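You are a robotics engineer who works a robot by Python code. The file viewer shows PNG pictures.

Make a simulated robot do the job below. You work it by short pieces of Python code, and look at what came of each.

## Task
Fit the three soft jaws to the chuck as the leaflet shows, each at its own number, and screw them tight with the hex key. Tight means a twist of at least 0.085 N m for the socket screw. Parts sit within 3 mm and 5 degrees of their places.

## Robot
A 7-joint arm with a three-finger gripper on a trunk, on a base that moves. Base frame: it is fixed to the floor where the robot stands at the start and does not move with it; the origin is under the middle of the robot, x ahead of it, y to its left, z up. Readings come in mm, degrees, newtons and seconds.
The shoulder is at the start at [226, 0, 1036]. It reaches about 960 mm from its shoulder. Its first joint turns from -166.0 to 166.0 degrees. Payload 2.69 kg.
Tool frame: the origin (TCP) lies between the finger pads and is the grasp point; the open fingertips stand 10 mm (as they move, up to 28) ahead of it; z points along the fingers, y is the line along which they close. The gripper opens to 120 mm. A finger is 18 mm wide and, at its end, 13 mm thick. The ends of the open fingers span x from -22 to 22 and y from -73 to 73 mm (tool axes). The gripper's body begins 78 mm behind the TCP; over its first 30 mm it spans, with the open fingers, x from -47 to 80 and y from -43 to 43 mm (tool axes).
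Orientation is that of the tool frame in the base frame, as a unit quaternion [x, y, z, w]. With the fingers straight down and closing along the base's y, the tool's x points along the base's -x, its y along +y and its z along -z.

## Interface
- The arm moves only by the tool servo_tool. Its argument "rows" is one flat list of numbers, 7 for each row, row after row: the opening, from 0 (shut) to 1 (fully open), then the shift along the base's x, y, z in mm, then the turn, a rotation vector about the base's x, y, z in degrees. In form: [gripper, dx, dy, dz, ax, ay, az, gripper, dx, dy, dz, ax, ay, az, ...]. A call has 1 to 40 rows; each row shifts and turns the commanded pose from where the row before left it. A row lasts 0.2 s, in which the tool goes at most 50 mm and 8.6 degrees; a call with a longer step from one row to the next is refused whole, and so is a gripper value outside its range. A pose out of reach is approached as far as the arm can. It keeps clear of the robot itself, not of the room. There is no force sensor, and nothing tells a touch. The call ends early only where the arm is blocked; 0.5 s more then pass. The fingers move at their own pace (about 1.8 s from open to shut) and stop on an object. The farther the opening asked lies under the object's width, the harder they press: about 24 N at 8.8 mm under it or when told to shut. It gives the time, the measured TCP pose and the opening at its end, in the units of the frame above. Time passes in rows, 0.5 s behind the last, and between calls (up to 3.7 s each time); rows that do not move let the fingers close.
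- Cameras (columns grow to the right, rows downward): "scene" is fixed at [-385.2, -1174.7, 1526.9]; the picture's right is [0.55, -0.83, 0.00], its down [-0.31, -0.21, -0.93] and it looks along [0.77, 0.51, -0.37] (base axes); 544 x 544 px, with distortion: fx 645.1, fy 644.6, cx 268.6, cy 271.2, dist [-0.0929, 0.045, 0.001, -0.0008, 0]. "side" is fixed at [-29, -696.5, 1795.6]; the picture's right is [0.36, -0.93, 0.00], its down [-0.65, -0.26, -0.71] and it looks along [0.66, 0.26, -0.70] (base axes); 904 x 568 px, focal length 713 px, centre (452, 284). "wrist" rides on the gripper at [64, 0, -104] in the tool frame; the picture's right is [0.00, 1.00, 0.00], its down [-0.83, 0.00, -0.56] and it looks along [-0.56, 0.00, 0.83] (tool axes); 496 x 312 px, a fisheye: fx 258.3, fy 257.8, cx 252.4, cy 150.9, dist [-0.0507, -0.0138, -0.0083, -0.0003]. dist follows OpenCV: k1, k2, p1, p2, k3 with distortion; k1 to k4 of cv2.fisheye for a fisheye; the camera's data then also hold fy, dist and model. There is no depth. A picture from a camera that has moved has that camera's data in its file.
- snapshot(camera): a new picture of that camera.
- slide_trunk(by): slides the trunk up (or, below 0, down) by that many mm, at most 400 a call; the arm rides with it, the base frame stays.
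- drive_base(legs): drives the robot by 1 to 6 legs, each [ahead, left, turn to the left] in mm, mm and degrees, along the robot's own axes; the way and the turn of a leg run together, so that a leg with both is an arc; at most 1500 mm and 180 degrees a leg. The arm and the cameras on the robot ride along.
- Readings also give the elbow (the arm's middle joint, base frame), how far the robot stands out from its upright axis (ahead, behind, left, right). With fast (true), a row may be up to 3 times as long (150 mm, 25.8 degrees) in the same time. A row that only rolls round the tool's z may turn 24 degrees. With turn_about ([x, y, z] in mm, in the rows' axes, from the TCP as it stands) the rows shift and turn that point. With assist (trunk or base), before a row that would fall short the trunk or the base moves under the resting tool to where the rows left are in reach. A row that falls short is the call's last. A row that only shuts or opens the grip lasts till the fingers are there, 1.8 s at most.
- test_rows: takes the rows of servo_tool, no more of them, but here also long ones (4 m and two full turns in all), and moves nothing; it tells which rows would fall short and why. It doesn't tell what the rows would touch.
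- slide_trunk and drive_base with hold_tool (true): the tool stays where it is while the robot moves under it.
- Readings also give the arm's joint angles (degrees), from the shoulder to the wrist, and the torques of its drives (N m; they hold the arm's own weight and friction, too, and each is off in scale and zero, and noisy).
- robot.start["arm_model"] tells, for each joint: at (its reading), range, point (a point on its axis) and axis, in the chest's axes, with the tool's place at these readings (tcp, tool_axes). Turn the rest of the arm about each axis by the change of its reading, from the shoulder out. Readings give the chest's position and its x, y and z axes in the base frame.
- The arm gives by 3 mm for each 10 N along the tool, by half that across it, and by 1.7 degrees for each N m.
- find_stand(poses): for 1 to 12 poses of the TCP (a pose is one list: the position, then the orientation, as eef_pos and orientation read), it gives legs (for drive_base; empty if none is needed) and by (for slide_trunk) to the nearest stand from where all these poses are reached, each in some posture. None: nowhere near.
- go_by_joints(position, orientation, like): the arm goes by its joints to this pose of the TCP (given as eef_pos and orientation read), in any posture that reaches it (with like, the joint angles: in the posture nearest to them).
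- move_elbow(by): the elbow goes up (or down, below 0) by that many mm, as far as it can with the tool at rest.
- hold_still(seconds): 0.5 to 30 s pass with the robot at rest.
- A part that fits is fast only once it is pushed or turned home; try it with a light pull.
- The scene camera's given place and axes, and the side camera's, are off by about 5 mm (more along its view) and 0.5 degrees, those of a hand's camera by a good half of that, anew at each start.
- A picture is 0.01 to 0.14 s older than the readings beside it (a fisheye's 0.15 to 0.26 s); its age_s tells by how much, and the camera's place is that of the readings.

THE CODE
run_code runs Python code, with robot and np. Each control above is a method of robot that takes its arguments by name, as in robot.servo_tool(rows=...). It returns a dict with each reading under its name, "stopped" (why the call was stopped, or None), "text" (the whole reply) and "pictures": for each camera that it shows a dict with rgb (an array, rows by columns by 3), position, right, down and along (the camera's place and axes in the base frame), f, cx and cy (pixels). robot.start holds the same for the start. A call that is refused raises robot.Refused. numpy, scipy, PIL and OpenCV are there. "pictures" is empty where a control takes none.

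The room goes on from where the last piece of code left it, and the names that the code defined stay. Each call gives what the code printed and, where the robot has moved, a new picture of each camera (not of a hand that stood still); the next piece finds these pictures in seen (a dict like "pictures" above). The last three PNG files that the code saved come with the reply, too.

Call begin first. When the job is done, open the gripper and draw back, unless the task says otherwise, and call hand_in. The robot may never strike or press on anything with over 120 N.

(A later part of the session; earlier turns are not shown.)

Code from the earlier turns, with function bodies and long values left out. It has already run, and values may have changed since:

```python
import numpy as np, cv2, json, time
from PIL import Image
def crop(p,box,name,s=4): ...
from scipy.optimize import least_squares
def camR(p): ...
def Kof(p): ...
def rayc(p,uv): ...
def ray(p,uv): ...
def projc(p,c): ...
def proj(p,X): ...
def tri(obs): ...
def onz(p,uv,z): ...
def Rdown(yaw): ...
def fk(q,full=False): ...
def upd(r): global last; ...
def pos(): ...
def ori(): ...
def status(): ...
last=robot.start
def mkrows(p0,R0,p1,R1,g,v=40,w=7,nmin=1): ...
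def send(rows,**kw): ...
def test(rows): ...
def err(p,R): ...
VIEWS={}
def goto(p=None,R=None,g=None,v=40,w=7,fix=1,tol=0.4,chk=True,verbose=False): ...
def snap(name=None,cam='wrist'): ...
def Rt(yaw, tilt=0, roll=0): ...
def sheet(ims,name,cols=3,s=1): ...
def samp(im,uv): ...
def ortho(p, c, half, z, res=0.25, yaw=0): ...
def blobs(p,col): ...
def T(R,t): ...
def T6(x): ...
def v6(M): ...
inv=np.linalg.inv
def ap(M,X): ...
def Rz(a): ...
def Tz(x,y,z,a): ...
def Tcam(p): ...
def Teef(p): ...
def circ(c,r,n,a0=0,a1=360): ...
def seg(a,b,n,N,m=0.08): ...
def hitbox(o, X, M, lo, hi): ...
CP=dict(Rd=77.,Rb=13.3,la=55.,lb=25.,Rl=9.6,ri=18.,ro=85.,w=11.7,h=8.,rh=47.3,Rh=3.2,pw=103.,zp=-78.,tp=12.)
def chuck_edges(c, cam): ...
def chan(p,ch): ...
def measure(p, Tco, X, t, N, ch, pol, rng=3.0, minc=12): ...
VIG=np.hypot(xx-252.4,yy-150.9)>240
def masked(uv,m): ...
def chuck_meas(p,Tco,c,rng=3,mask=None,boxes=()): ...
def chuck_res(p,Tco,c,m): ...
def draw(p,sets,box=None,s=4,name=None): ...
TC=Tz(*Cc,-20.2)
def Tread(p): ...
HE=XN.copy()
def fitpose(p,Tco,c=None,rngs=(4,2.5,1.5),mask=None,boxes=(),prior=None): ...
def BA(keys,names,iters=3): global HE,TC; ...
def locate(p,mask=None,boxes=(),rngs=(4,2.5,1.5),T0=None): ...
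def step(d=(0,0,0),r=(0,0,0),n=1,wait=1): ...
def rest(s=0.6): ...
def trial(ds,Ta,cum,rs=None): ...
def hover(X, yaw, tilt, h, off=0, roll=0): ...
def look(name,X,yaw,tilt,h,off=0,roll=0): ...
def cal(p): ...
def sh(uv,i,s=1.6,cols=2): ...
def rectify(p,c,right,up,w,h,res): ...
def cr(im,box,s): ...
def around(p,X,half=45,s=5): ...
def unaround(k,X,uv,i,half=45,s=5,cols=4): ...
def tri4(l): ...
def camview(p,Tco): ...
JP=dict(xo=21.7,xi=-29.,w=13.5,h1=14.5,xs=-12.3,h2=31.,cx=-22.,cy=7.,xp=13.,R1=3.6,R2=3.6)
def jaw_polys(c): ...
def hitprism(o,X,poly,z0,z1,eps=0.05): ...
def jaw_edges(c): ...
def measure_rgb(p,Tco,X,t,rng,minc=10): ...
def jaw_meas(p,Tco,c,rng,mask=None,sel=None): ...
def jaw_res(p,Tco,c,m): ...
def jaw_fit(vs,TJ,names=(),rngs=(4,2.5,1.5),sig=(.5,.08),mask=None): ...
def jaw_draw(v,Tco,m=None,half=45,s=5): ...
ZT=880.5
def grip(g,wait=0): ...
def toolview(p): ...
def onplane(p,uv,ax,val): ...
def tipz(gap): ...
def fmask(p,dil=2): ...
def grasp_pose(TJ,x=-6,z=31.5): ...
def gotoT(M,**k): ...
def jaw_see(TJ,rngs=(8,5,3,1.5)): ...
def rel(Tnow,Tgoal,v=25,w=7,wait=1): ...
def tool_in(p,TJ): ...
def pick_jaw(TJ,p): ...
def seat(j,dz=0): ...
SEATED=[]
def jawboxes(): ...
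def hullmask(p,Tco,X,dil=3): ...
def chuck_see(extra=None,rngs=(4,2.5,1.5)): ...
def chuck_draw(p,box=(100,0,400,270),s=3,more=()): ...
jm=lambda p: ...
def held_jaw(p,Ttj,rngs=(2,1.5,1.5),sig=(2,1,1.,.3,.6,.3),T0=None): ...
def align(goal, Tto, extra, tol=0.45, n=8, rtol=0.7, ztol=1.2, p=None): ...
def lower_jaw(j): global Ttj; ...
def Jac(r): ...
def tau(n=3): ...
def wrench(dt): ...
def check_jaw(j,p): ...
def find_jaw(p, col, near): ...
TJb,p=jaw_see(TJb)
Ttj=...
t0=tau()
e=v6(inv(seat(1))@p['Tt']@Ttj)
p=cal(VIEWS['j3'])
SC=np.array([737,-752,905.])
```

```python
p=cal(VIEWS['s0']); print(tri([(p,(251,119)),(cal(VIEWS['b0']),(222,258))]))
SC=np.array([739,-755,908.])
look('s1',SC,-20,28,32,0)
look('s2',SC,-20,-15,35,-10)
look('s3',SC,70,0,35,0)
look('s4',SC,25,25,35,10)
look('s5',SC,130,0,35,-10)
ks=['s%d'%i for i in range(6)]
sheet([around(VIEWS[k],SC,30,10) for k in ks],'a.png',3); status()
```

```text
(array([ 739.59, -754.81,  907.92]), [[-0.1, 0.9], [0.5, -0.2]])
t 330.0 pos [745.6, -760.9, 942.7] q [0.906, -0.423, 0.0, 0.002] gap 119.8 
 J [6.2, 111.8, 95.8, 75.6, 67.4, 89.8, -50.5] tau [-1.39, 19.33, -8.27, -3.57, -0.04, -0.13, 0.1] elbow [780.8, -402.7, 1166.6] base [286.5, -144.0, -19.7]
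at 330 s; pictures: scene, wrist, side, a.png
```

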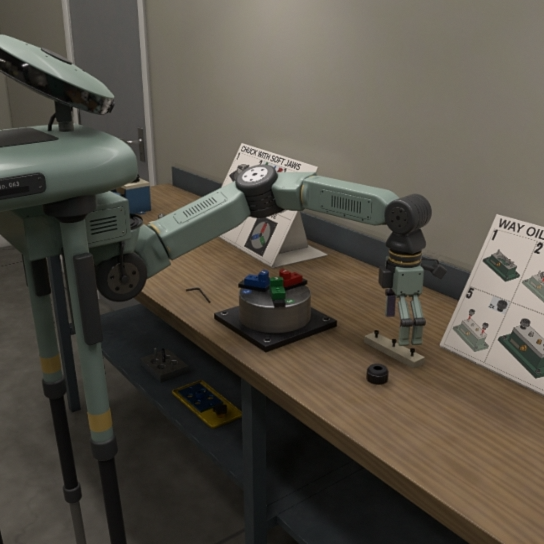

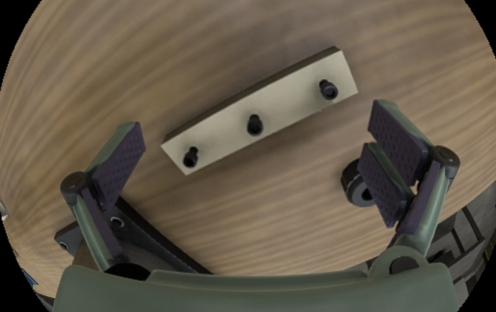

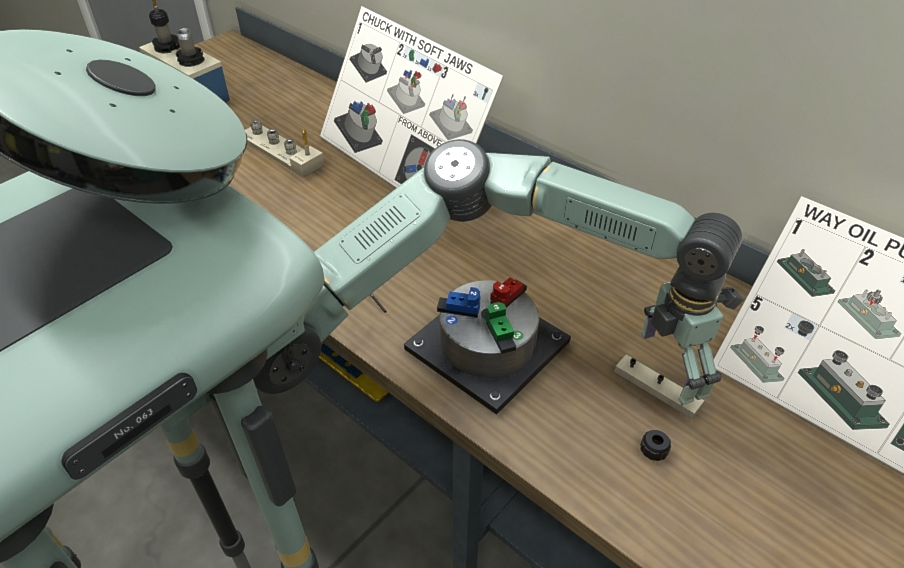

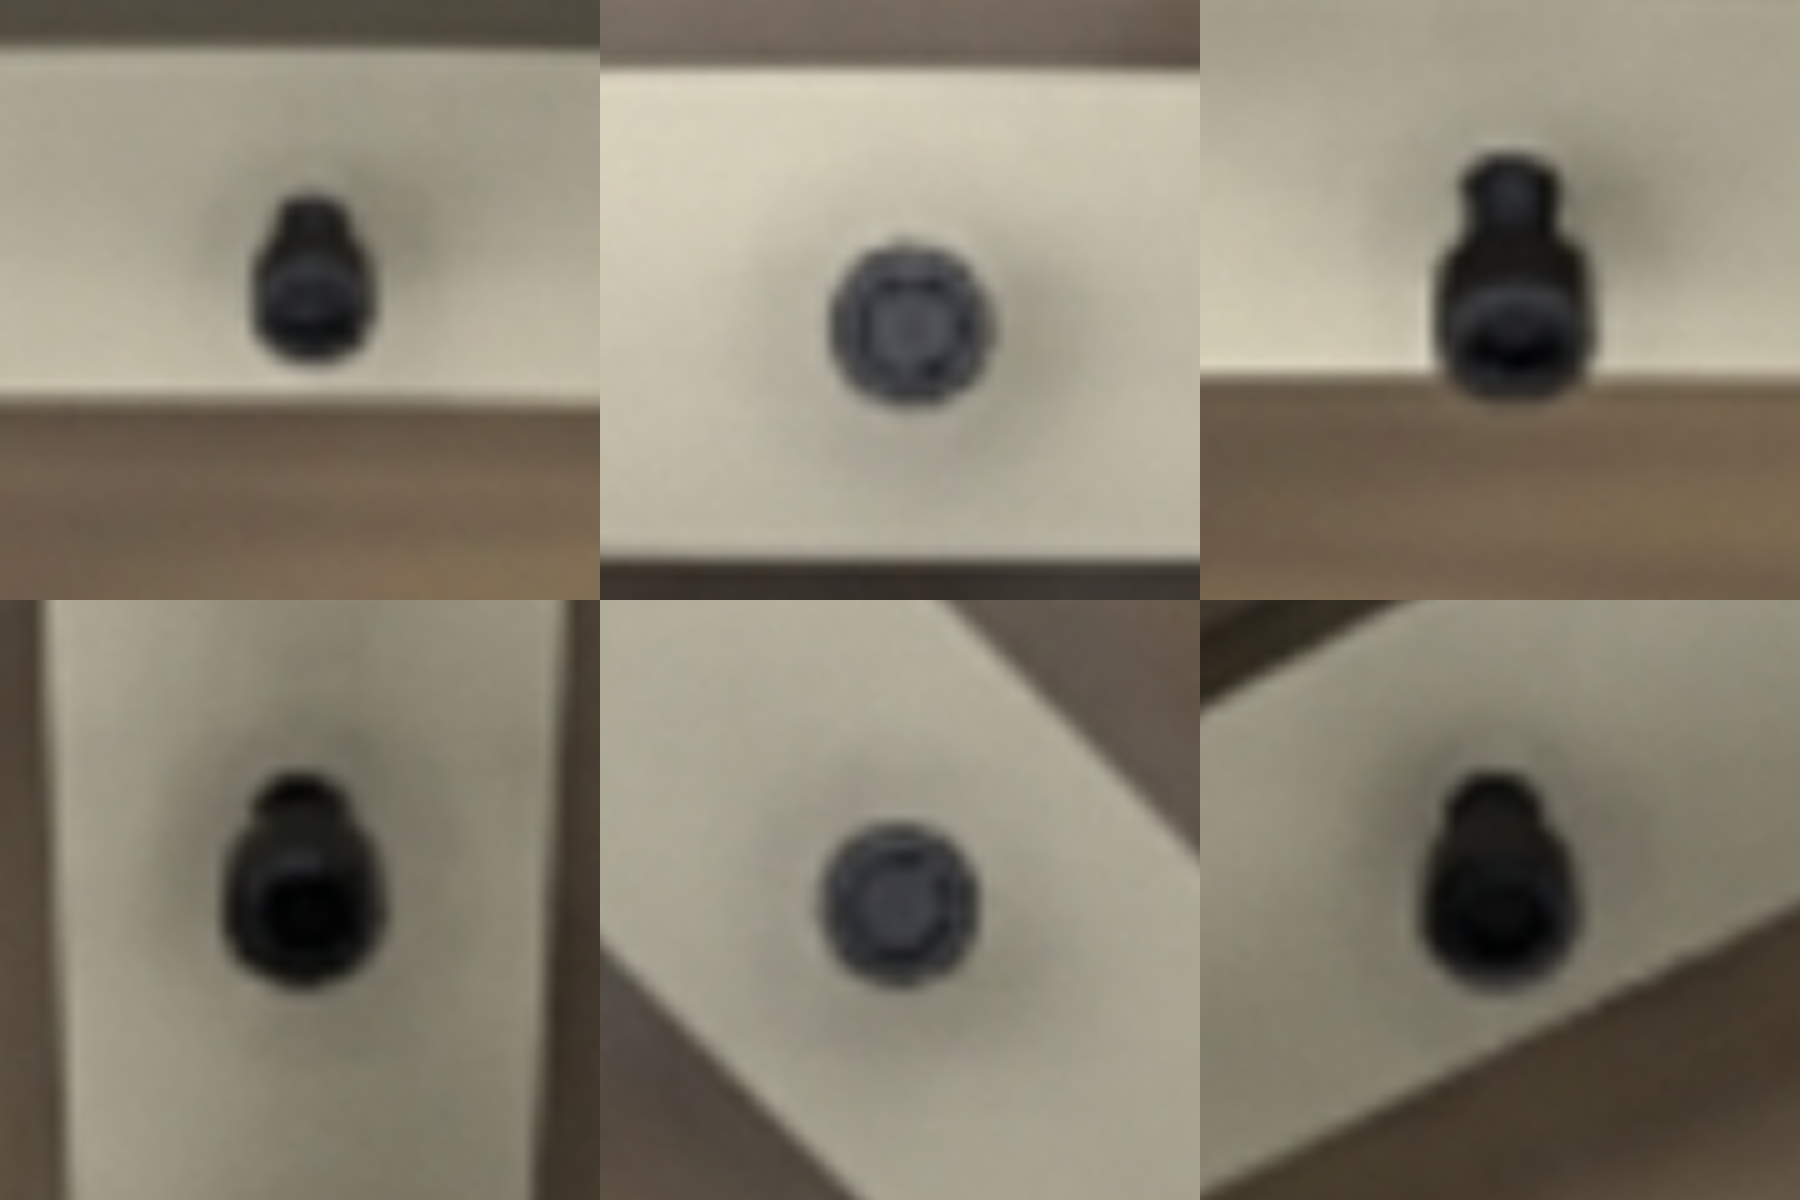

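```python
SP=dict(L=67.,W=15.,H=15.,zh=29.,hh=6.,Rh=5.,Rs=3.,y0=-50.,y1=0.,y2=50.,x0=0.,x1=0.,x2=0.)
def cyl_sil(c,cam,r,z0,z1,n=10,parts='tsb'):
    # silhouette of an upright cylinder seen from above: far half of the top rim, sides, near half of the bottom rim
    d=cam[:2]-np.array(c[:2]); a=np.degrees(np.arctan2(d[1],d[0])); E=[]
    if 't' in parts: E.append(circ([c[0],c[1],z1],r,n,a+90,a+270))
    if 's' in parts:
        for s in(90,-90):
            N=np.array([np.cos(np.radians(a+s)),np.sin(np.radians(a+s)),0]); b=np.array([c[0],c[1],0])+r*N
            E.append(seg(b+[0,0,z0],b+[0,0,z1],3,N,.15))
    if 'b' in parts:
        E.append(circ([c[0],c[1],z0],r,3,a+45,a+90)); E.append(circ([c[0],c[1],z0],r,3,a-90,a-45))
    if 'B' in parts: E.append(circ([c[0],c[1],z0],r,6,a-75,a+75))
    return E
def strip_edges(c,cam,which=(0,1,2)):
    E=[]
    for s in(1,-1):
        E.append((*seg([s*c['W'],-c['L'],c['H']],[s*c['W'],c['L'],c['H']],24,[s,0,0],.04),-1))
        E.append((*seg([-c['W'],s*c['L'],c['H']],[c['W'],s*c['L'],c['H']],8,[0,s,0],.12),-1))
    for i in which:
        o=(c['x%d'%i],c['y%d'%i])
        E+=[(*e,1) for e in cyl_sil(o,cam,c['Rh'],c['zh']-c['hh'],c['zh'])]
    return E
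def gen_meas(p,Tco,E,rng,mask,minc=12):
    out=[]
    for X,t,N,po in E:
        uv,n,ok=measure(p,Tco,X,t,N,'L',po,rng,minc); out.append((uv,n,ok&~masked(uv,mask)))
    return [np.concatenate([o[i] for o in out]) for i in range(3)]
def gen_res(p,Tco,E,m):
    X=np.vstack([e[0] for e in E]); uv,n,ok=m; return ((projc(p,ap(Tco,X[ok]))-uv[ok])*n[ok]).sum(1)
def gen_fit(vs,TO,par,edges,names=(),rngs=(4,2.5,1.5),sig=(.5,.08)):
    ds=np.zeros((len(vs),6)); n=len(names); mks=[fmask(v)|VIG for v in vs]
    Tc=lambda i,tj,d: inv(Tread(vs[i])@T6(d)@HE)@tj
    for rng in rngs:
        cams=[inv(Tc(i,TO,ds[i]))[:3,3] for i in range(len(vs))]
        ms=[gen_meas(v,Tc(i,TO,ds[i]),edges(par,cams[i]),rng,mks[i]) for i,v in enumerate(vs)]
        def un(x):
            c=dict(par); c.update(zip(names,x[:n])); return c,TO@Tz(*x[n:n+4]),x[n+4:].reshape(-1,6)
        def f(x):
            c,tj,d=un(x); return np.concatenate([gen_res(v,Tc(i,tj,d[i]),edges(c,cams[i]),ms[i]) for i,v in enumerate(vs)]+[(d/np.repeat(sig,3)*.35).ravel()])
        s=least_squares(f,np.r_[[par[a] for a in names],0,0,0,0,ds.ravel()],loss='soft_l1',f_scale=.35,max_nfev=20)
        c,TO,ds=un(s.x); par.update(c)
    for i,v in enumerate(vs): v['Tjo']=Tc(i,TO,ds[i]); v['m']=ms[i]; v['E']=edges(par,cams[i])
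    print('res',round(np.median(abs(s.fun))*1.48,3),'pose',v6(TO),[int(m[2].sum()) for m in ms])
    return TO
def gen_draw(v,box,s):
    return draw(v,[(projc(v,ap(v['Tjo'],np.vstack([e[0] for e in v['E']]))),(255,0,0)),(v['m'][0][v['m'][2]],(0,255,0))],box,s)
c0,c5=cal(VIEWS['s0']),cal(VIEWS['s5'])
A=[tri([(c0,a),(c5,b)])[0] for a,b in [((167,96),(358,92)),((170,129),(341,51)),((337,96),(187,175)),((332,129),(161,145))]]; print(np.array(A))
A=np.array(A); SP['H']=A[:,2].mean()-ZT; SP['L']=np.linalg.norm(A[0]-A[2])/2; SP['W']=np.linalg.norm(A[0]-A[1])/2
TS=Tz(*A.mean(0)[:2],ZT,-20.2); vs=[VIEWS[k] for k in ks]
TS=gen_fit(vs,TS,SP,strip_edges,['L','W','zh','Rh','hh','y0','y1','y2','x0','x1','x2'],(4,2.5,1.5))
print({a:round(float(b),2) for a,b in SP.items()})
sheet([gen_draw(v,(140,30,380,210),4) for v in (vs[0],vs[2],vs[3],vs[5])],'a.png',2)
```

```text
[[ 700.4  -814.41  894.75]
 [ 729.32 -825.63  895.38]
 [ 747.76 -682.85  893.93]
 [ 778.   -693.17  893.01]]
res 0.141 pose [ 739.45 -755.03  881.21    0.      0.    -20.19] [130, 130, 124, 121, 130, 128]
{'L': 70.16, 'W': 15.97, 'H': 13.77, 'zh': 28.44, 'hh': 4.68, 'Rh': 4.8, 'Rs': 3.0, 'y0': -50.26, 'y1': -0.05, 'y2': 50.15, 'x0': -0.01, 'x1': -0.03, 'x2': 0.03}
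at 330 s; pictures: a.png
```

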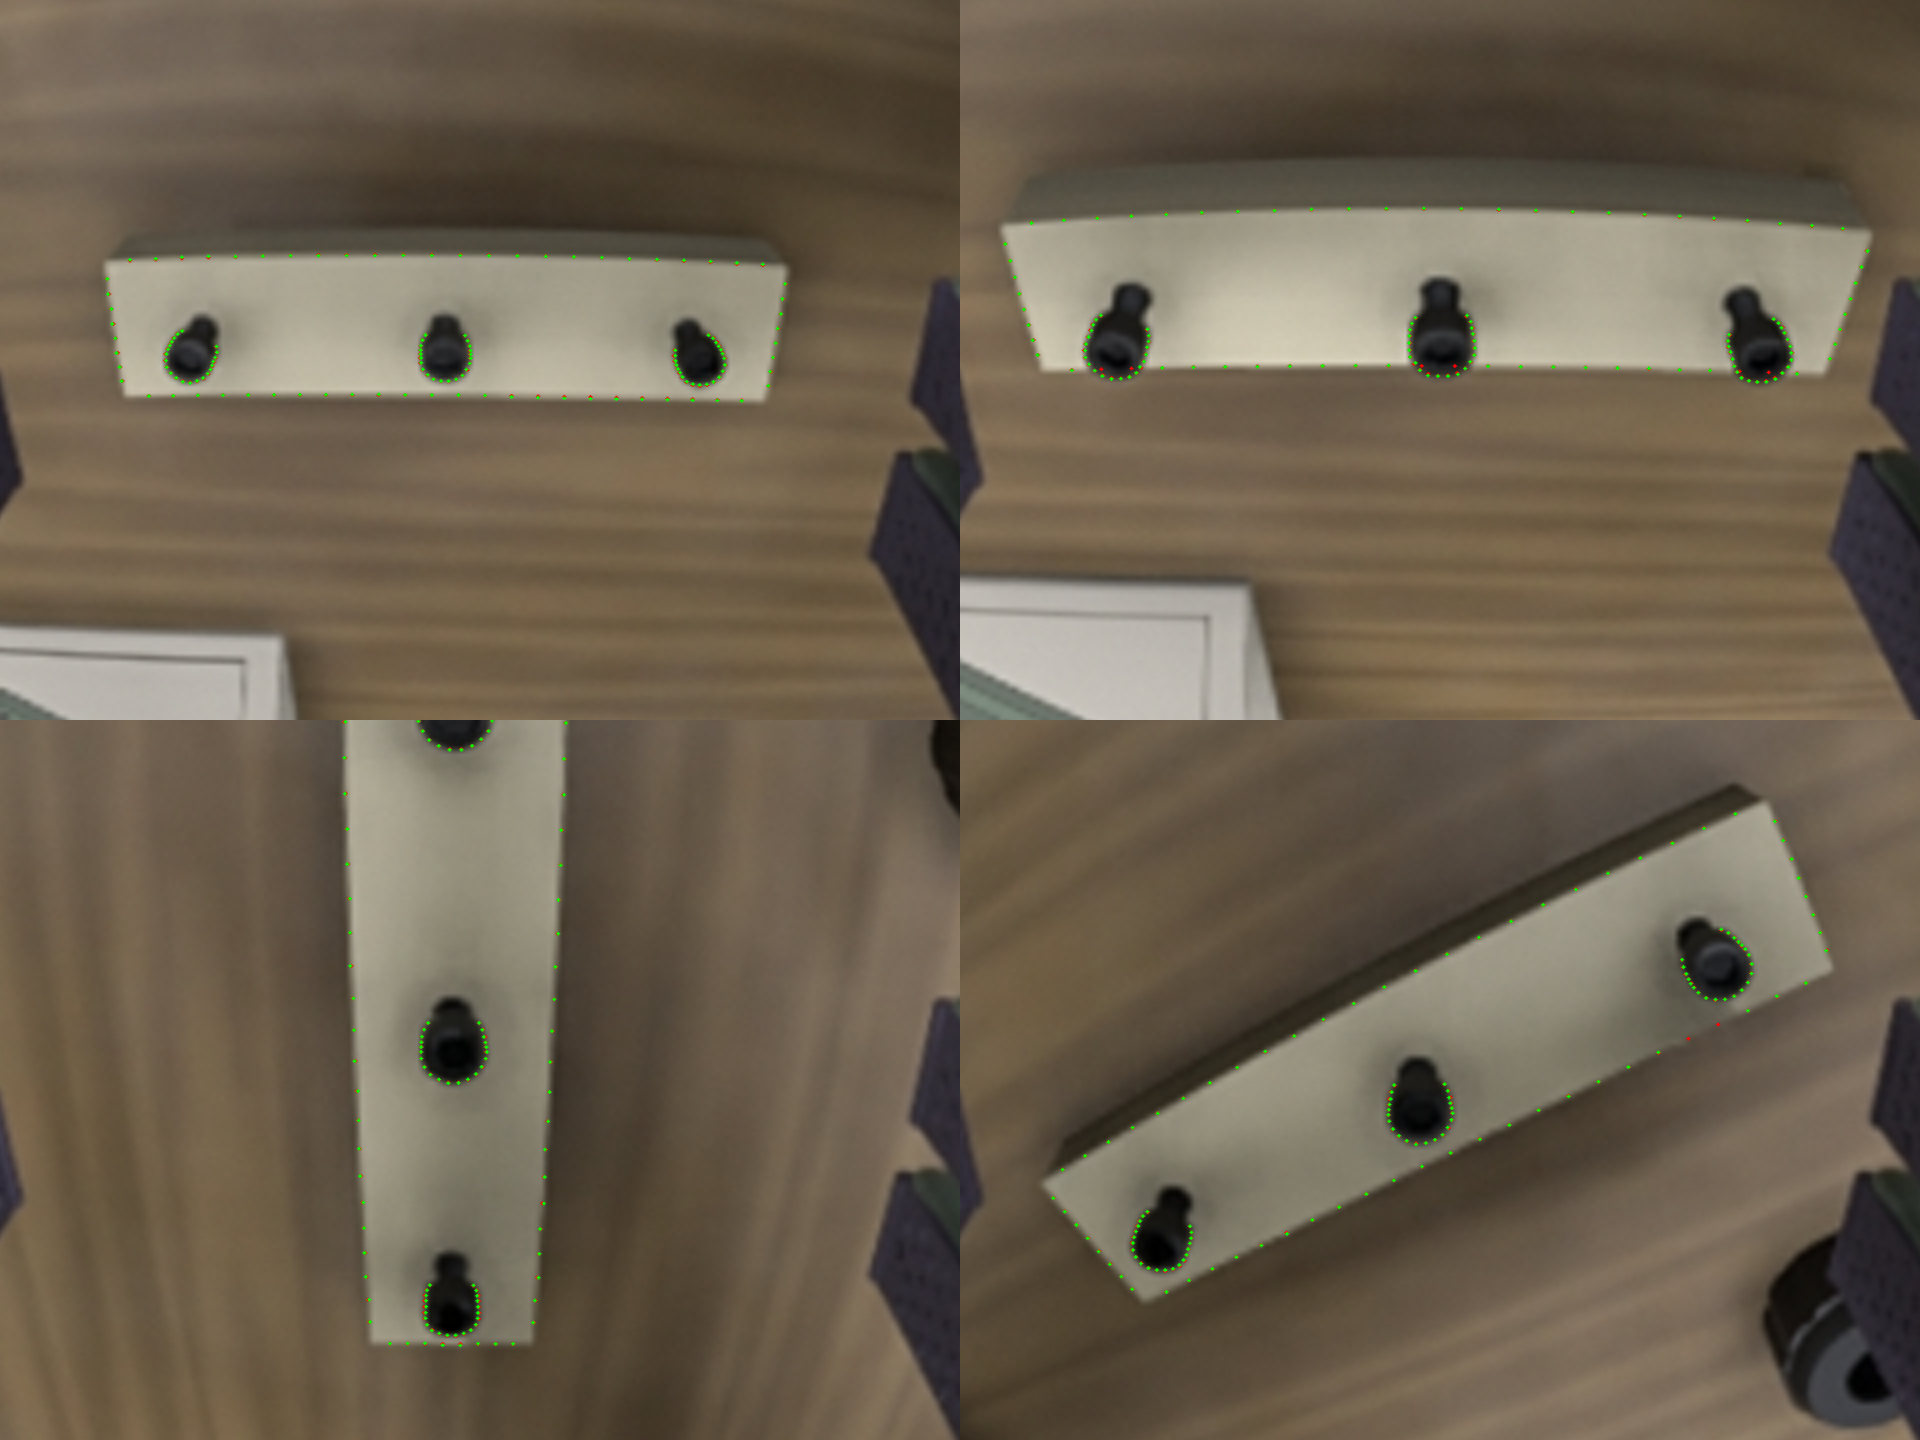

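```python
LEFT=[0,1,2]
XS,ZS=6.8,19.5
def screw_pose(TS,i,dz=0): return TS@Tz(SP['x%d'%i],SP['y%d'%i],SP['zh']+ZS+dz,0)@T(Rdown(0),[XS,0,0])
def strip_see(TS,rngs=(4,2.5,1.5)):
    rest(); p=snap(); TS=gen_fit([p],TS,SP,lambda c,cam:strip_edges(c,cam,LEFT),(),rngs,(.01,.08)); return TS,p
def over_screw(i):
    global TS
    gotoT(screw_pose(TS,i,45),fix=0); grip(0.25)
    TS,p=strip_see(TS,(6,4,2,1.5))
    rel(tool_in(p,TS),screw_pose(TS,i,13),v=12); TS,p=strip_see(TS)
    rel(tool_in(p,TS),screw_pose(TS,i,0.8),v=5)
    for k in range(6):
        TS,p=strip_see(TS); e=v6(inv(screw_pose(TS,i,.8))@tool_in(p,TS)); print('tool off',e)
        if abs(e[0])<.55 and abs(e[1])<.6 and abs(e[2])<.9: break
        step(-.7*screw_pose(TS,i)[:3,:3]@e[:3])
    return p
goto([750,-730,990],Rdown(50),fix=0)
p=over_screw(2); status()
Image.fromarray(gen_draw(p,(130,30,380,230),4)).save('a.png')
```

```text
res 0.124 pose [ 739.85 -755.2   881.25    0.      0.    -20.19] [126]
res 0.124 pose [ 739.07 -754.99  881.39    0.      0.    -20.08] [113]
res 0.114 pose [ 739.4  -755.82  880.74    0.      0.    -20.15] [112]
tool off [ 0.39  0.23  1.39  0.15 -0.07 -0.07]
res 0.105 pose [ 739.74 -754.64  881.84    0.      0.    -20.07] [109]
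tool off [ 0.24  0.26 -0.13  0.11 -0.12 -0.  ]
t 341.6 pos [764.0, -709.3, 931.6] q [0.175, 0.985, -0.001, 0.001] gap 30.1 
 J [-3.1, 101.4, 82.6, 86.7, 79.0, 97.9, 95.1] tau [-1.38, 18.42, -9.03, -1.88, -0.03, -0.06, 0.08] elbow [823.3, -355.7, 1111.8] base [286.5, -144.0, -19.7]
at 342 s; pictures: scene, wrist, side, a.png
```

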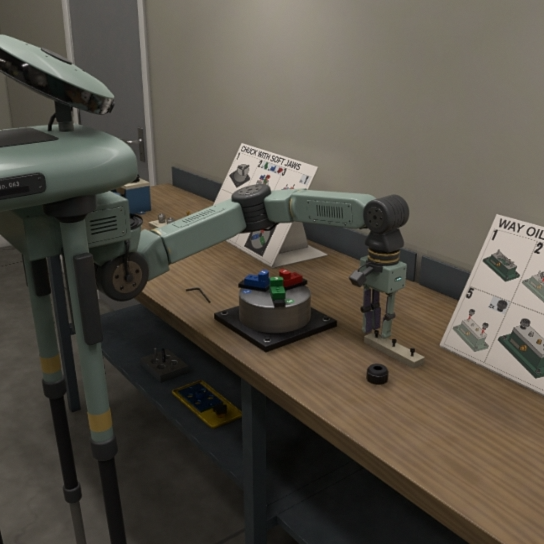

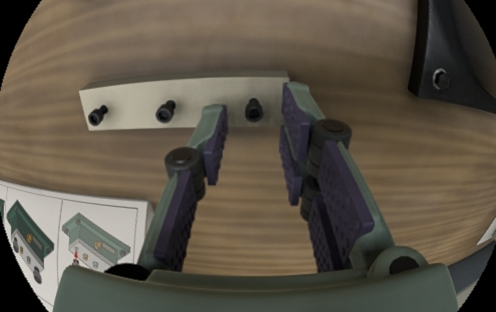

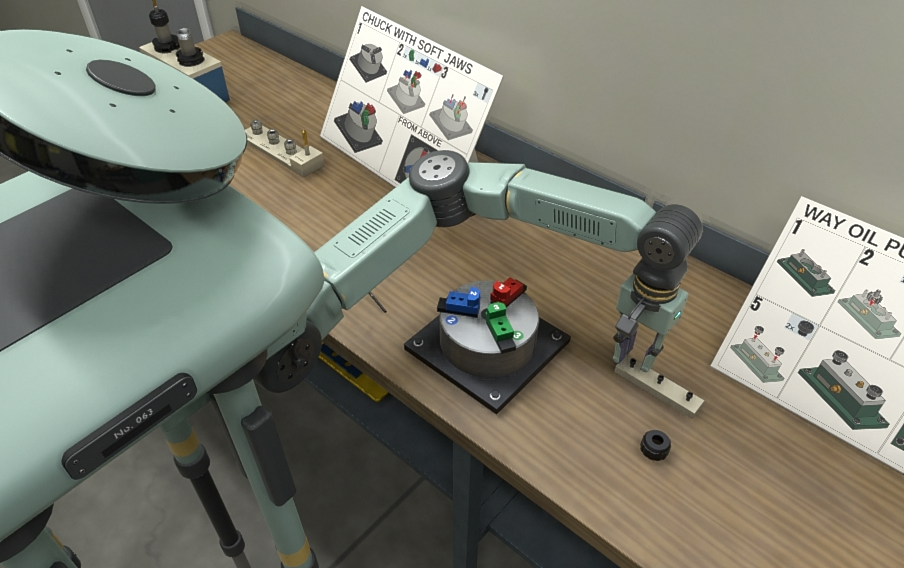

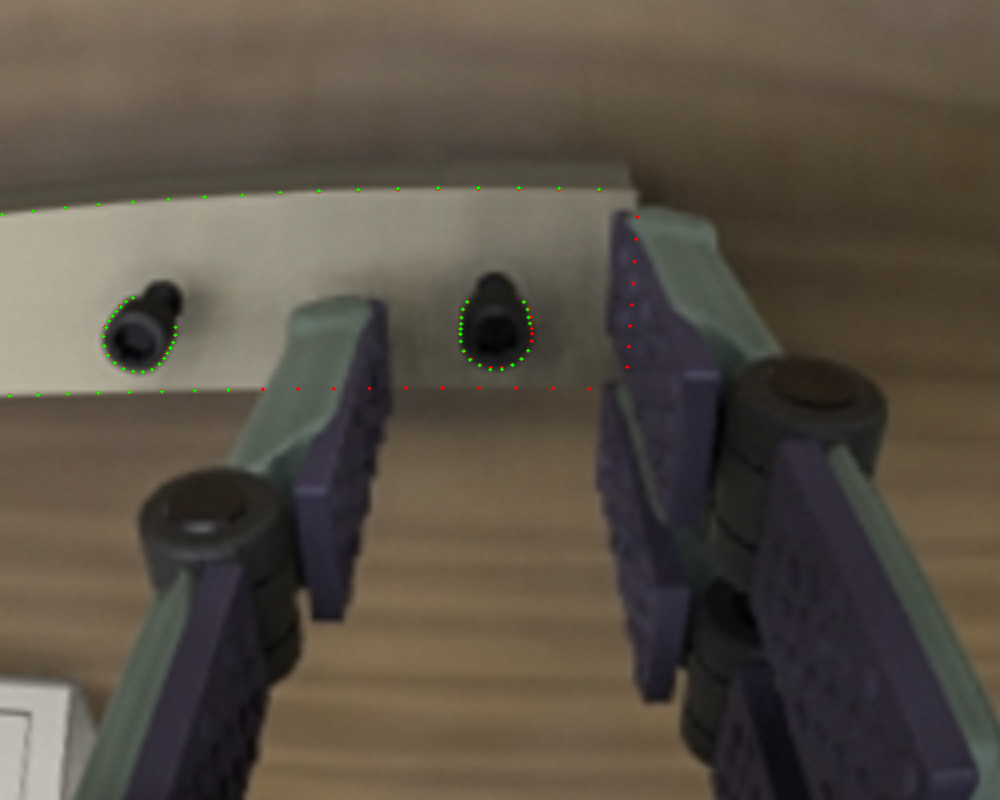

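```python
def take_screw(i,p):
    Tts=HE@p['Tjo']@Tz(SP['x%d'%i],SP['y%d'%i],SP['zh'],0); print('head top in tool',Tts[:3,3])
    grip(0.12,1); print('gap',grip(0.025,2)); rest(); a=snap()
    step((0,0,6),n=3); rest(); b=snap()
    step((0,0,14),n=5); rest(); c=snap()
    step((0,0,15),n=2); rest(); d=snap(); print('gap',last['finger_gap'])
    LEFT.remove(i)
    return Tts,[a,b,c,d]
Tts,l=take_screw(2,p)
sheet([cr(x,(220,60,290,140),7) for x in l],'a.png',4)
Image.fromarray(np.hstack([cr(snap(cam='side'),(600,300,680,380),8),cr(snap(cam='scene'),(350,280,414,344),10)])).save('b.png')
```

```text
head top in tool [ 6.61 -0.23 20.41]
gap 10.2
gap 10.2
at 349 s; pictures: scene, wrist, side, a.png, b.png
```

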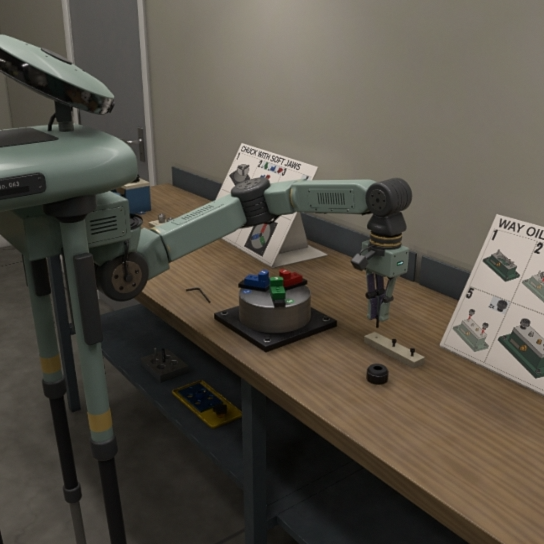

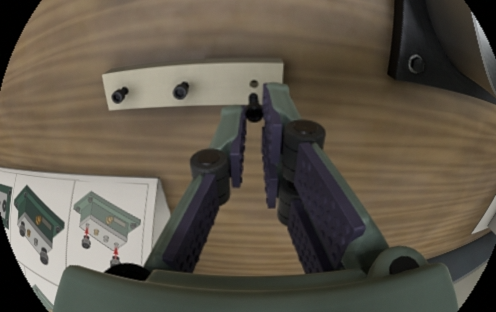

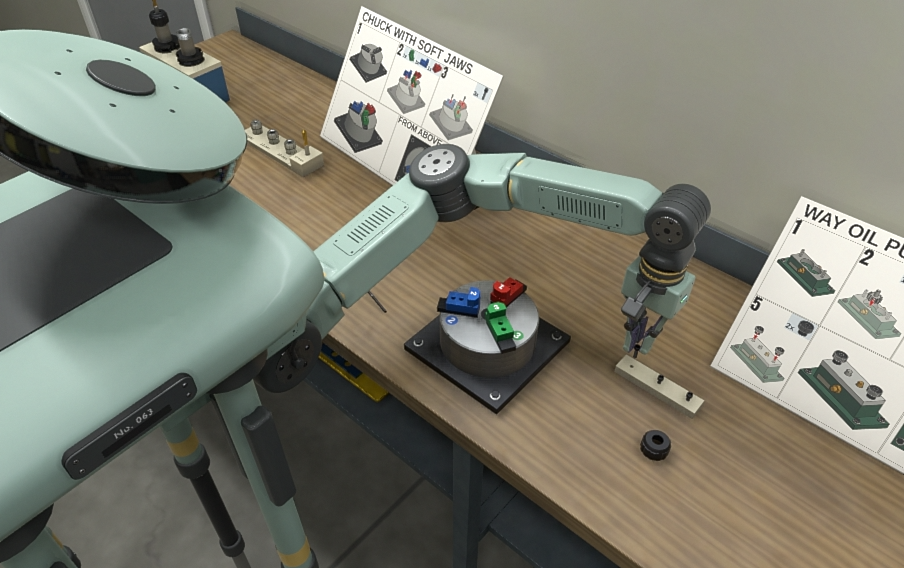

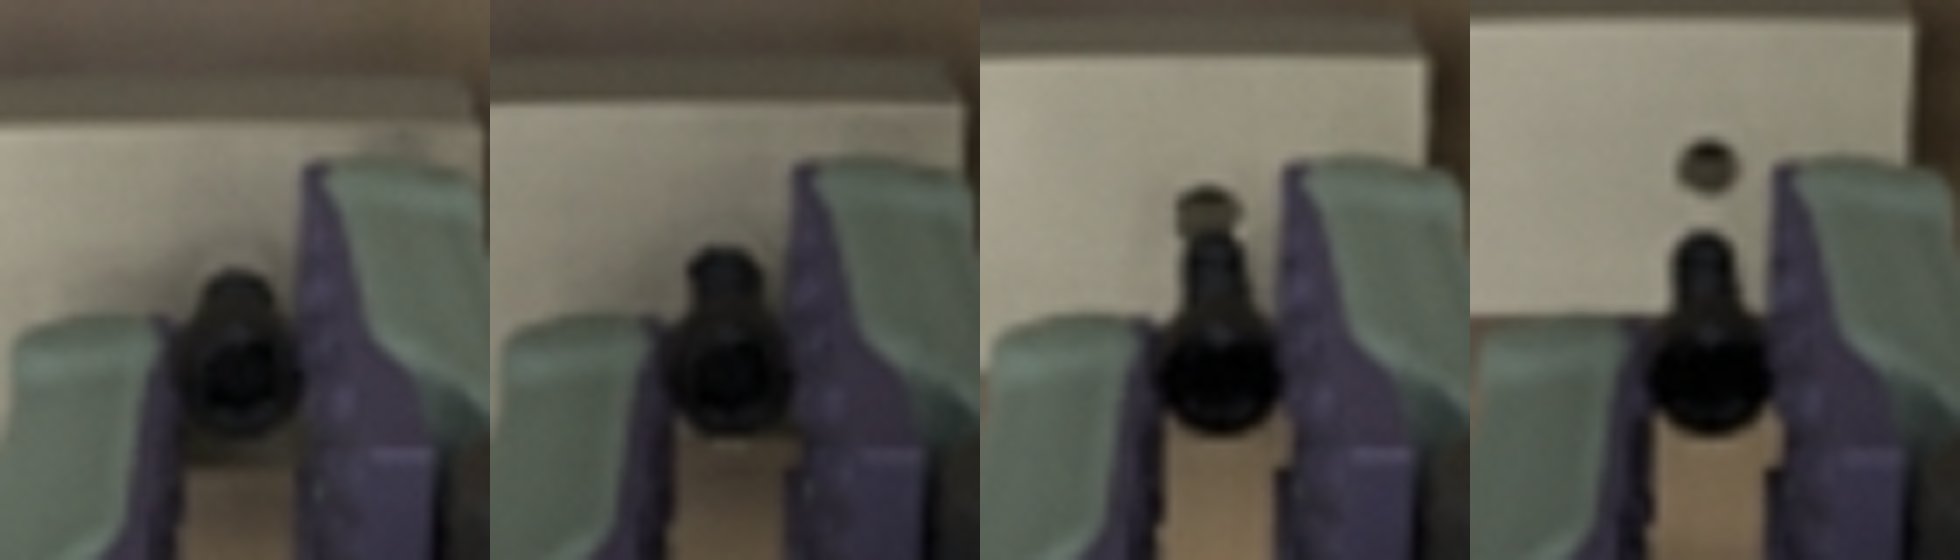

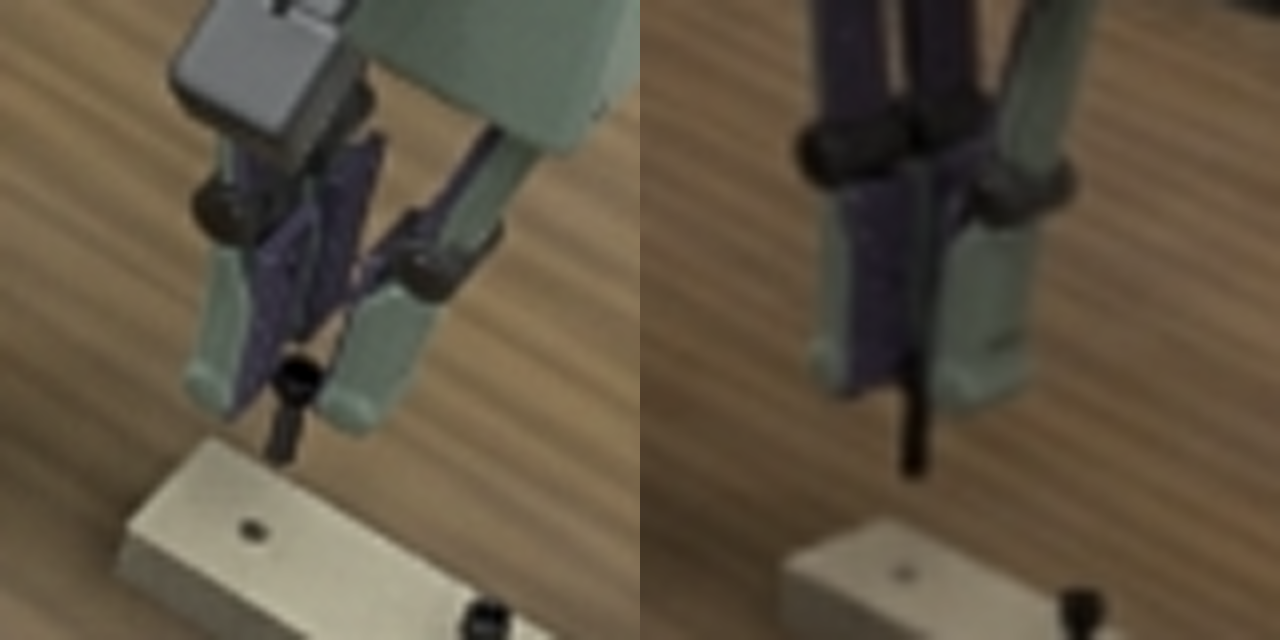

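```python
SL=dict(L=26.,Rs=2.9)
def screw_edges(c,cam):
    # frame: origin at the head's top, z up
    return [(*e,1) for e in cyl_sil((0,0),cam,SP['Rh'],-5,0,8,'t')+cyl_sil((0,0),cam,c['Rs'],-c['L'],-15,8,'sB')]
def held_screw(p,Tts,fitL=False):
    T0=Tts.copy(); cam=inv(inv(HE)@Tts)[:3,3]
    for rng in (4,2,1.5):
        m=gen_meas(p,inv(HE)@Tts,screw_edges(SL,cam),rng,VIG,8)
        def un(x): return Tts@T6(np.r_[x[0],x[1],0,x[2],x[3],0]),dict(SL,L=SL['L']+x[4],Rs=SL['Rs']+x[5])
        def f(x):
            M,c=un(x); d=v6(inv(T0)@M)
            return np.r_[gen_res(p,inv(HE)@M,screw_edges(c,cam),m),d[0]*.3,d[1]*.3,d[3]*.1,d[4]*(10 if fitL else .05),x[4]*(0 if fitL else 50),x[5]*.5]
        s=least_squares(f,np.zeros(6),loss='soft_l1',f_scale=.35); Tts,c=un(s.x); SL.update(c)
    p['Tjo']=inv(HE)@Tts; p['m']=m; p['E']=screw_edges(SL,cam)
    print('screw: head',Tts[:3,3],'tip',ap(Tts,[0,0,-SL['L']]),'change',v6(inv(T0)@Tts),SL,int(m[2].sum())); return Tts
Tts=held_screw(l[3],Tts,True); a=gen_draw(l[3],(230,75,280,135),12)
def hole(j,dz=0): return TC@Tz(0,0,0,120*j)@Tz(CP['rh'],0,CP['h']+.8+JP['h1']+dz,0)   # mouth of the jaw's screw hole
print(hole(0)[:3,3])
def screw_goal(j,dz): return hole(j,dz)@Tz(0,0,0,-30)
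Ttip=Tts@Tz(0,0,-SL['L'],0)
goto([765,-690,1075],fix=0,v=35)
gotoT(screw_goal(0,45)@inv(Ttip),fix=0,v=35)
sm=lambda p:hullmask(p,inv(HE)@Tts,np.vstack([circ([0,0,0],5,8)[0],circ([0,0,-SL['L']],3,8)[0]]))
p=chuck_see(sm); print(p['q'],v6(inv(screw_goal(0,0))@p['Tt']@Ttip)); status()
sheet([cv2.resize(a,(675,810)),chuck_draw(p,(140,0,365,270),3)],'a.png',2)
```

```text
screw: head [ 6.41  0.   20.41] tip [ 6.46 -0.46 44.56] change [ 0.2   0.23 -0.   -1.21 -0.   -0.  ] {'L': np.float64(24.150459399132192), 'Rs': np.float64(2.8003012152810953)} 20
[ 770.03 -488.89  983.48]
(129, 0.132) [-0.7  -0.94 43.61 -0.03 -0.02  0.14]
t 353.0 pos [772.1, -492.9, 1071.7] q [0.424, 0.906, 0.009, 0.005] gap 10.2 
 J [-34.8, 109.7, 60.3, 109.3, 60.7, 110.0, 125.5] tau [-1.37, 13.13, -7.67, -4.06, 0.02, -0.07, 0.07] elbow [826.1, -164.7, 1170.2] base [286.5, -144.0, -19.7]
at 353 s; pictures: scene, wrist, side, a.png
```

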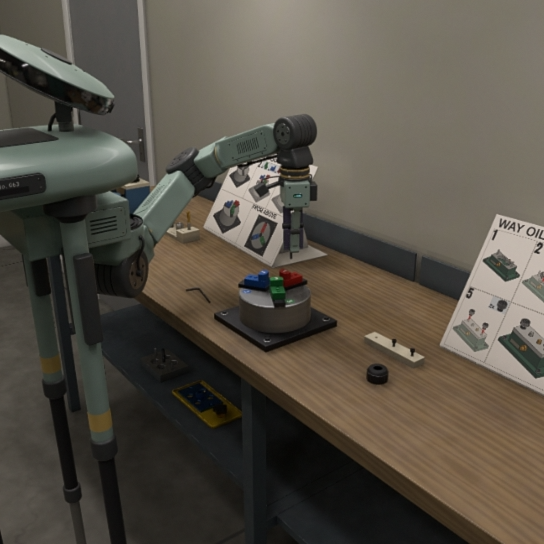

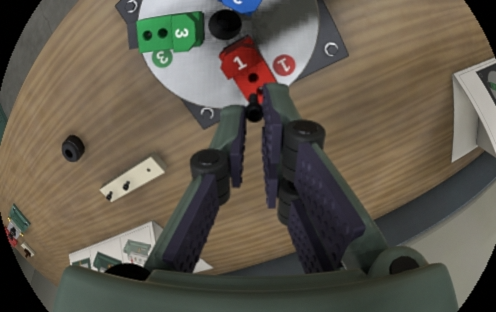

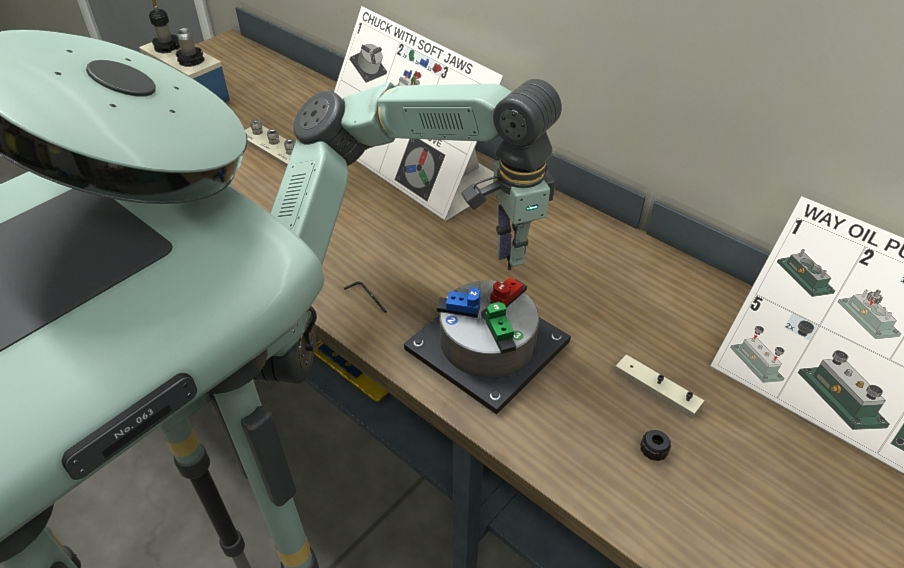

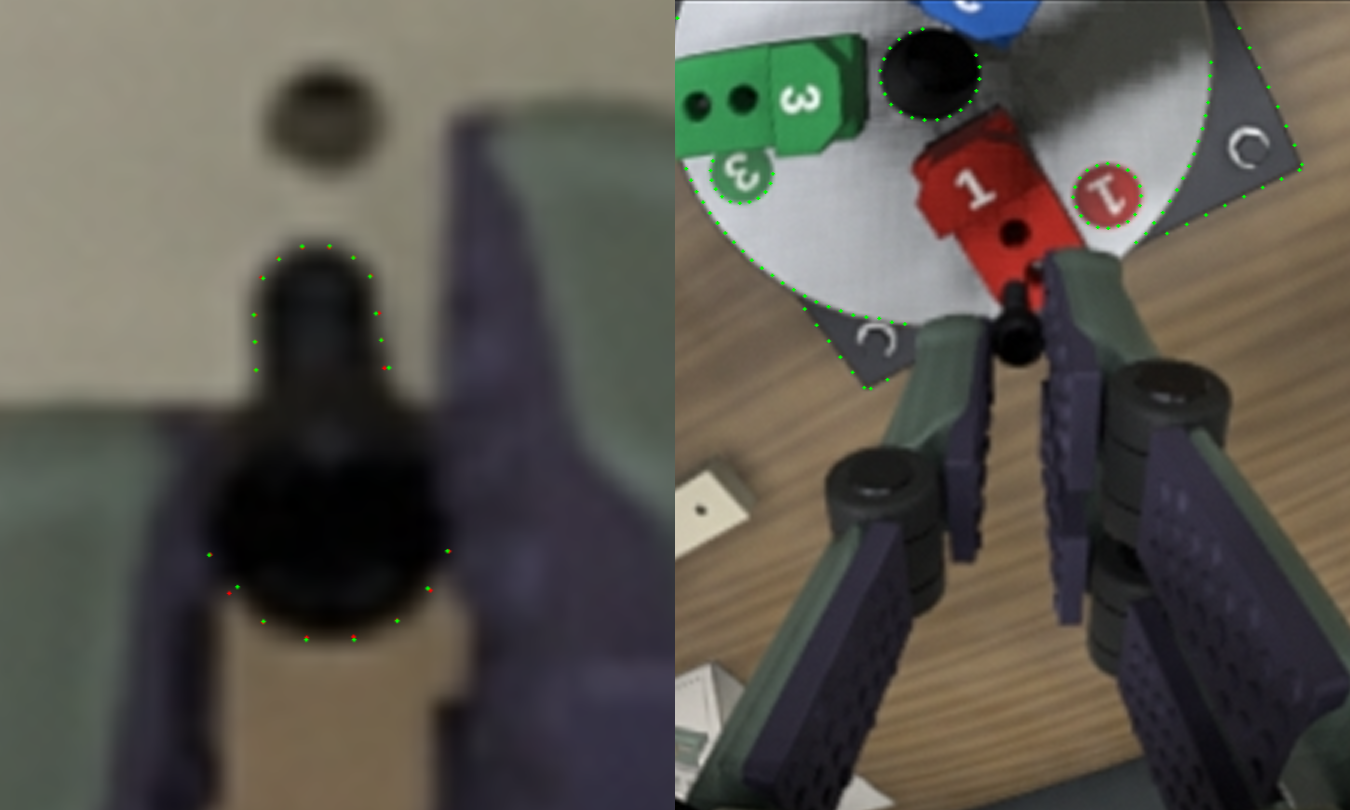

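```python
def feed(goal,Tto,extra,p,zend,dz=2.,fmax=4.,cor=True):
    t0=tau(2); zc=v6(inv(goal)@p['Tt']@Tto)[2]
    while zc>zend:
        e=v6(inv(goal)@p['Tt']@Tto)
        c=-0.5*goal[:3,:2]@e[:2] if cor and np.hypot(e[0],e[1])>.6 else np.zeros(3)
        step(c+[0,0,-dz]); zc-=dz; p=chuck_see(extra,(3,1.5)); w=wrench(tau(1)-t0); e=v6(inv(goal)@p['Tt']@Tto)
        print('cmd z',round(zc,1),'tip',e[:3],'F',w[:3],'M',w[3:])
        if w[2]>fmax: break
    return p,w
OFF={0:(.15,-.12),1:(.25,.12),2:(-.05,.03)}
def screw_goal(j,dz): return hole(j,dz)@Tz(*OFF[j],0,-30)
rel(p['Tt'],screw_goal(0,12)@inv(Ttip),v=12)
p,ok=align(screw_goal(0,3),Ttip,sm); print(ok)
a=cr(p,(215,55,295,135),8)
p,w=feed(screw_goal(0,0),Ttip,sm,p,-7)
sheet([a,cr(p,(215,55,295,135),8)],'a.png',2)
```

```text
e [ 0.44 -0.4   9.33 -0.05  0.06  0.09] (117, 0.128)
  e [-0.35  0.57 -0.16 -0.07 -0.03  0.1 ] (119, 0.141)
  e [-0.35  0.57 -0.1  -0.06 -0.03  0.09] (120, 0.138)
  e [-0.45 -0.41 -0.12 -0.06 -0.03  0.11] (115, 0.131)
  e [-0.44 -0.4   0.84 -0.09 -0.05  0.08] (114, 0.137)
  e [ 0.7   0.46 -0.26 -0.09 -0.02  0.08] (118, 0.137)
  e [-0.35  0.56  0.82 -0.06 -0.03  0.07] (113, 0.126)
  e [ 0.61 -0.54 -0.23 -0.06 -0.01  0.09] (114, 0.111)
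False
cmd z 0.8 tip [-0.31  0.48  0.67] F [-0.03  0.59 -0.28] M [-0.16 -0.    0.01]
cmd z -1.2 tip [-0.29  0.49 -1.33] F [ 0.35 -0.32 -0.1 ] M [0.06 0.07 0.02]
cmd z -3.2 tip [-0.47 -0.04 -3.93] F [ 0.14  0.16 -0.08] M [-0.04  0.04  0.02]
cmd z -5.2 tip [-0.45 -0.12 -5.47] F [ 0.33  0.17 -0.14] M [-0.04  0.07  0.03]
cmd z -7.2 tip [-0.9   0.48 -6.95] F [ 0.55 -0.21 -0.18] M [0.05 0.09 0.05]
at 373 s; pictures: scene, wrist, side, a.png
```

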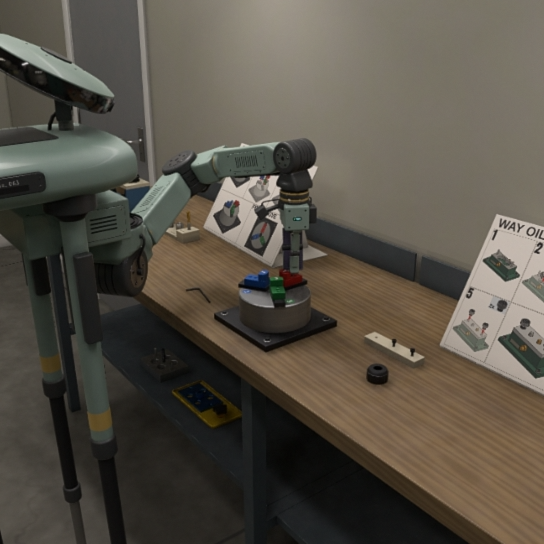

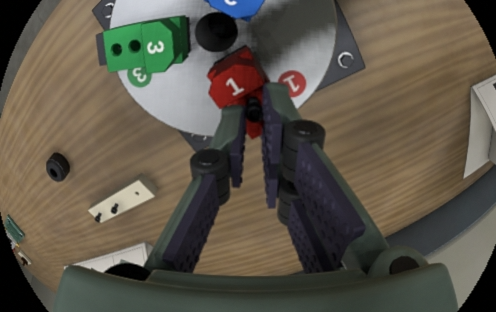

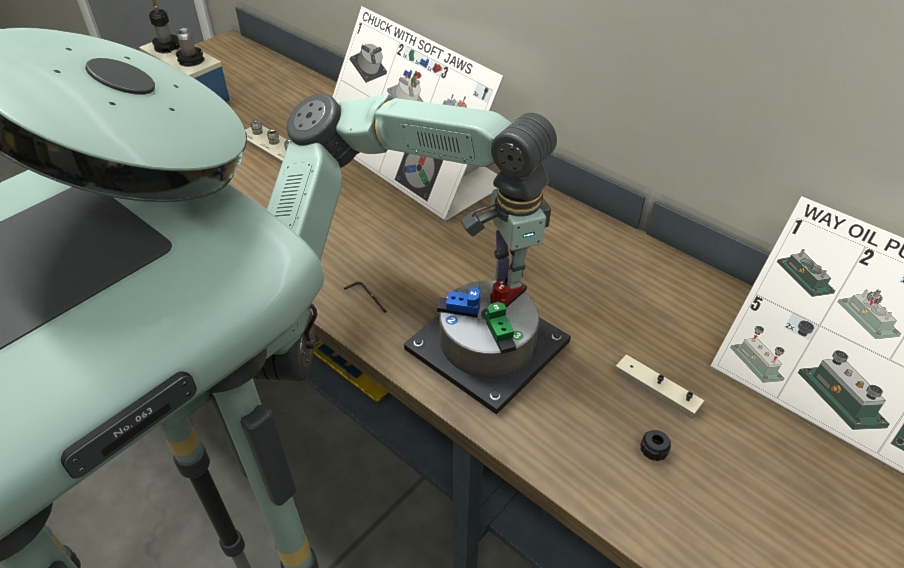

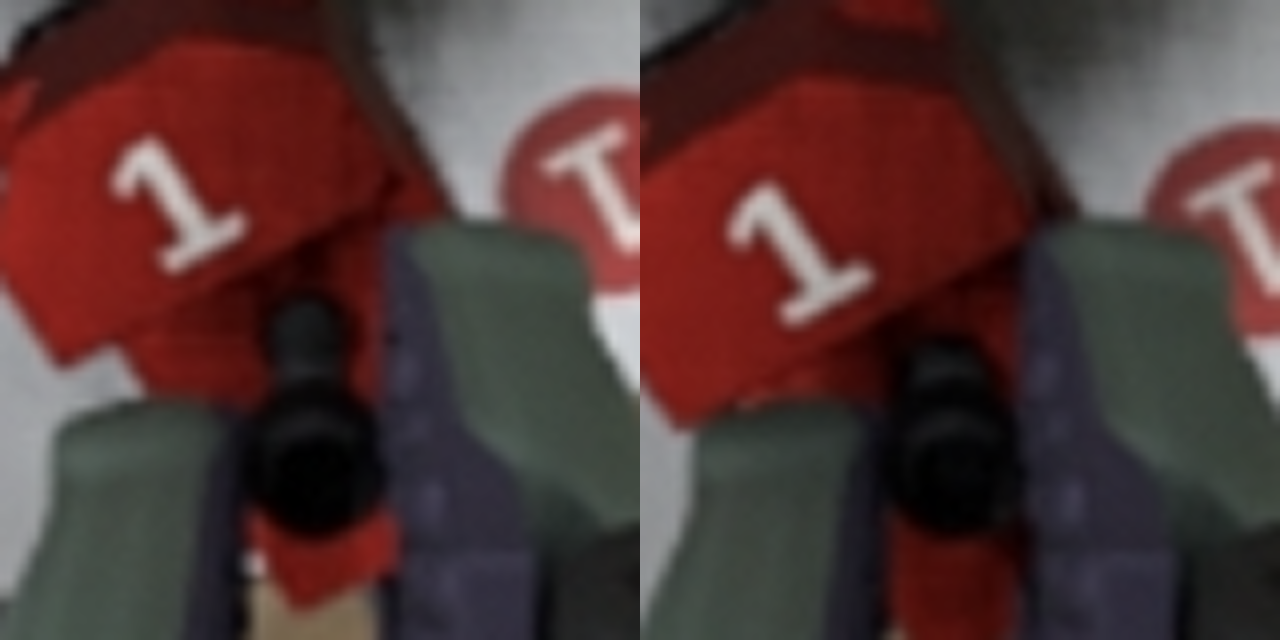

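```python
p,w=feed(screw_goal(0,0),Ttip,sm,p,-16.5,1.5,2.5)
Image.fromarray(cr(p,(215,55,295,135),8)).save('a.png')
```

```text
cmd z -8.5 tip [ 0.11  0.37 -7.99] F [-0.06 -0.18  0.08] M [ 0.05 -0.01  0.01]
cmd z -10.0 tip [ -0.9    0.48 -10.05] F [ 0.06 -0.32 -0.18] M [0.09 0.01 0.02]
cmd z -11.5 tip [  0.14   0.37 -11.08] F [ 0.23 -0.35 -0.19] M [0.07 0.04 0.02]
cmd z -13.0 tip [  0.13   0.38 -12.11] F [ 0.01 -0.32  0.01] M [ 0.08 -0.01  0.02]
cmd z -14.5 tip [ -0.14  -0.02 -14.27] F [-1.76  2.04 -0.19] M [0.06 0.11 0.01]
cmd z -16.0 tip [ -0.14  -0.01 -14.27] F [-1.5   2.06  1.87] M [0.12 0.12 0.02]
cmd z -17.5 tip [ -0.12  -0.02 -14.31] F [-1.22  1.7   6.28] M [0.24 0.1  0.02]
at 386 s; pictures: scene, wrist, side, a.png
```

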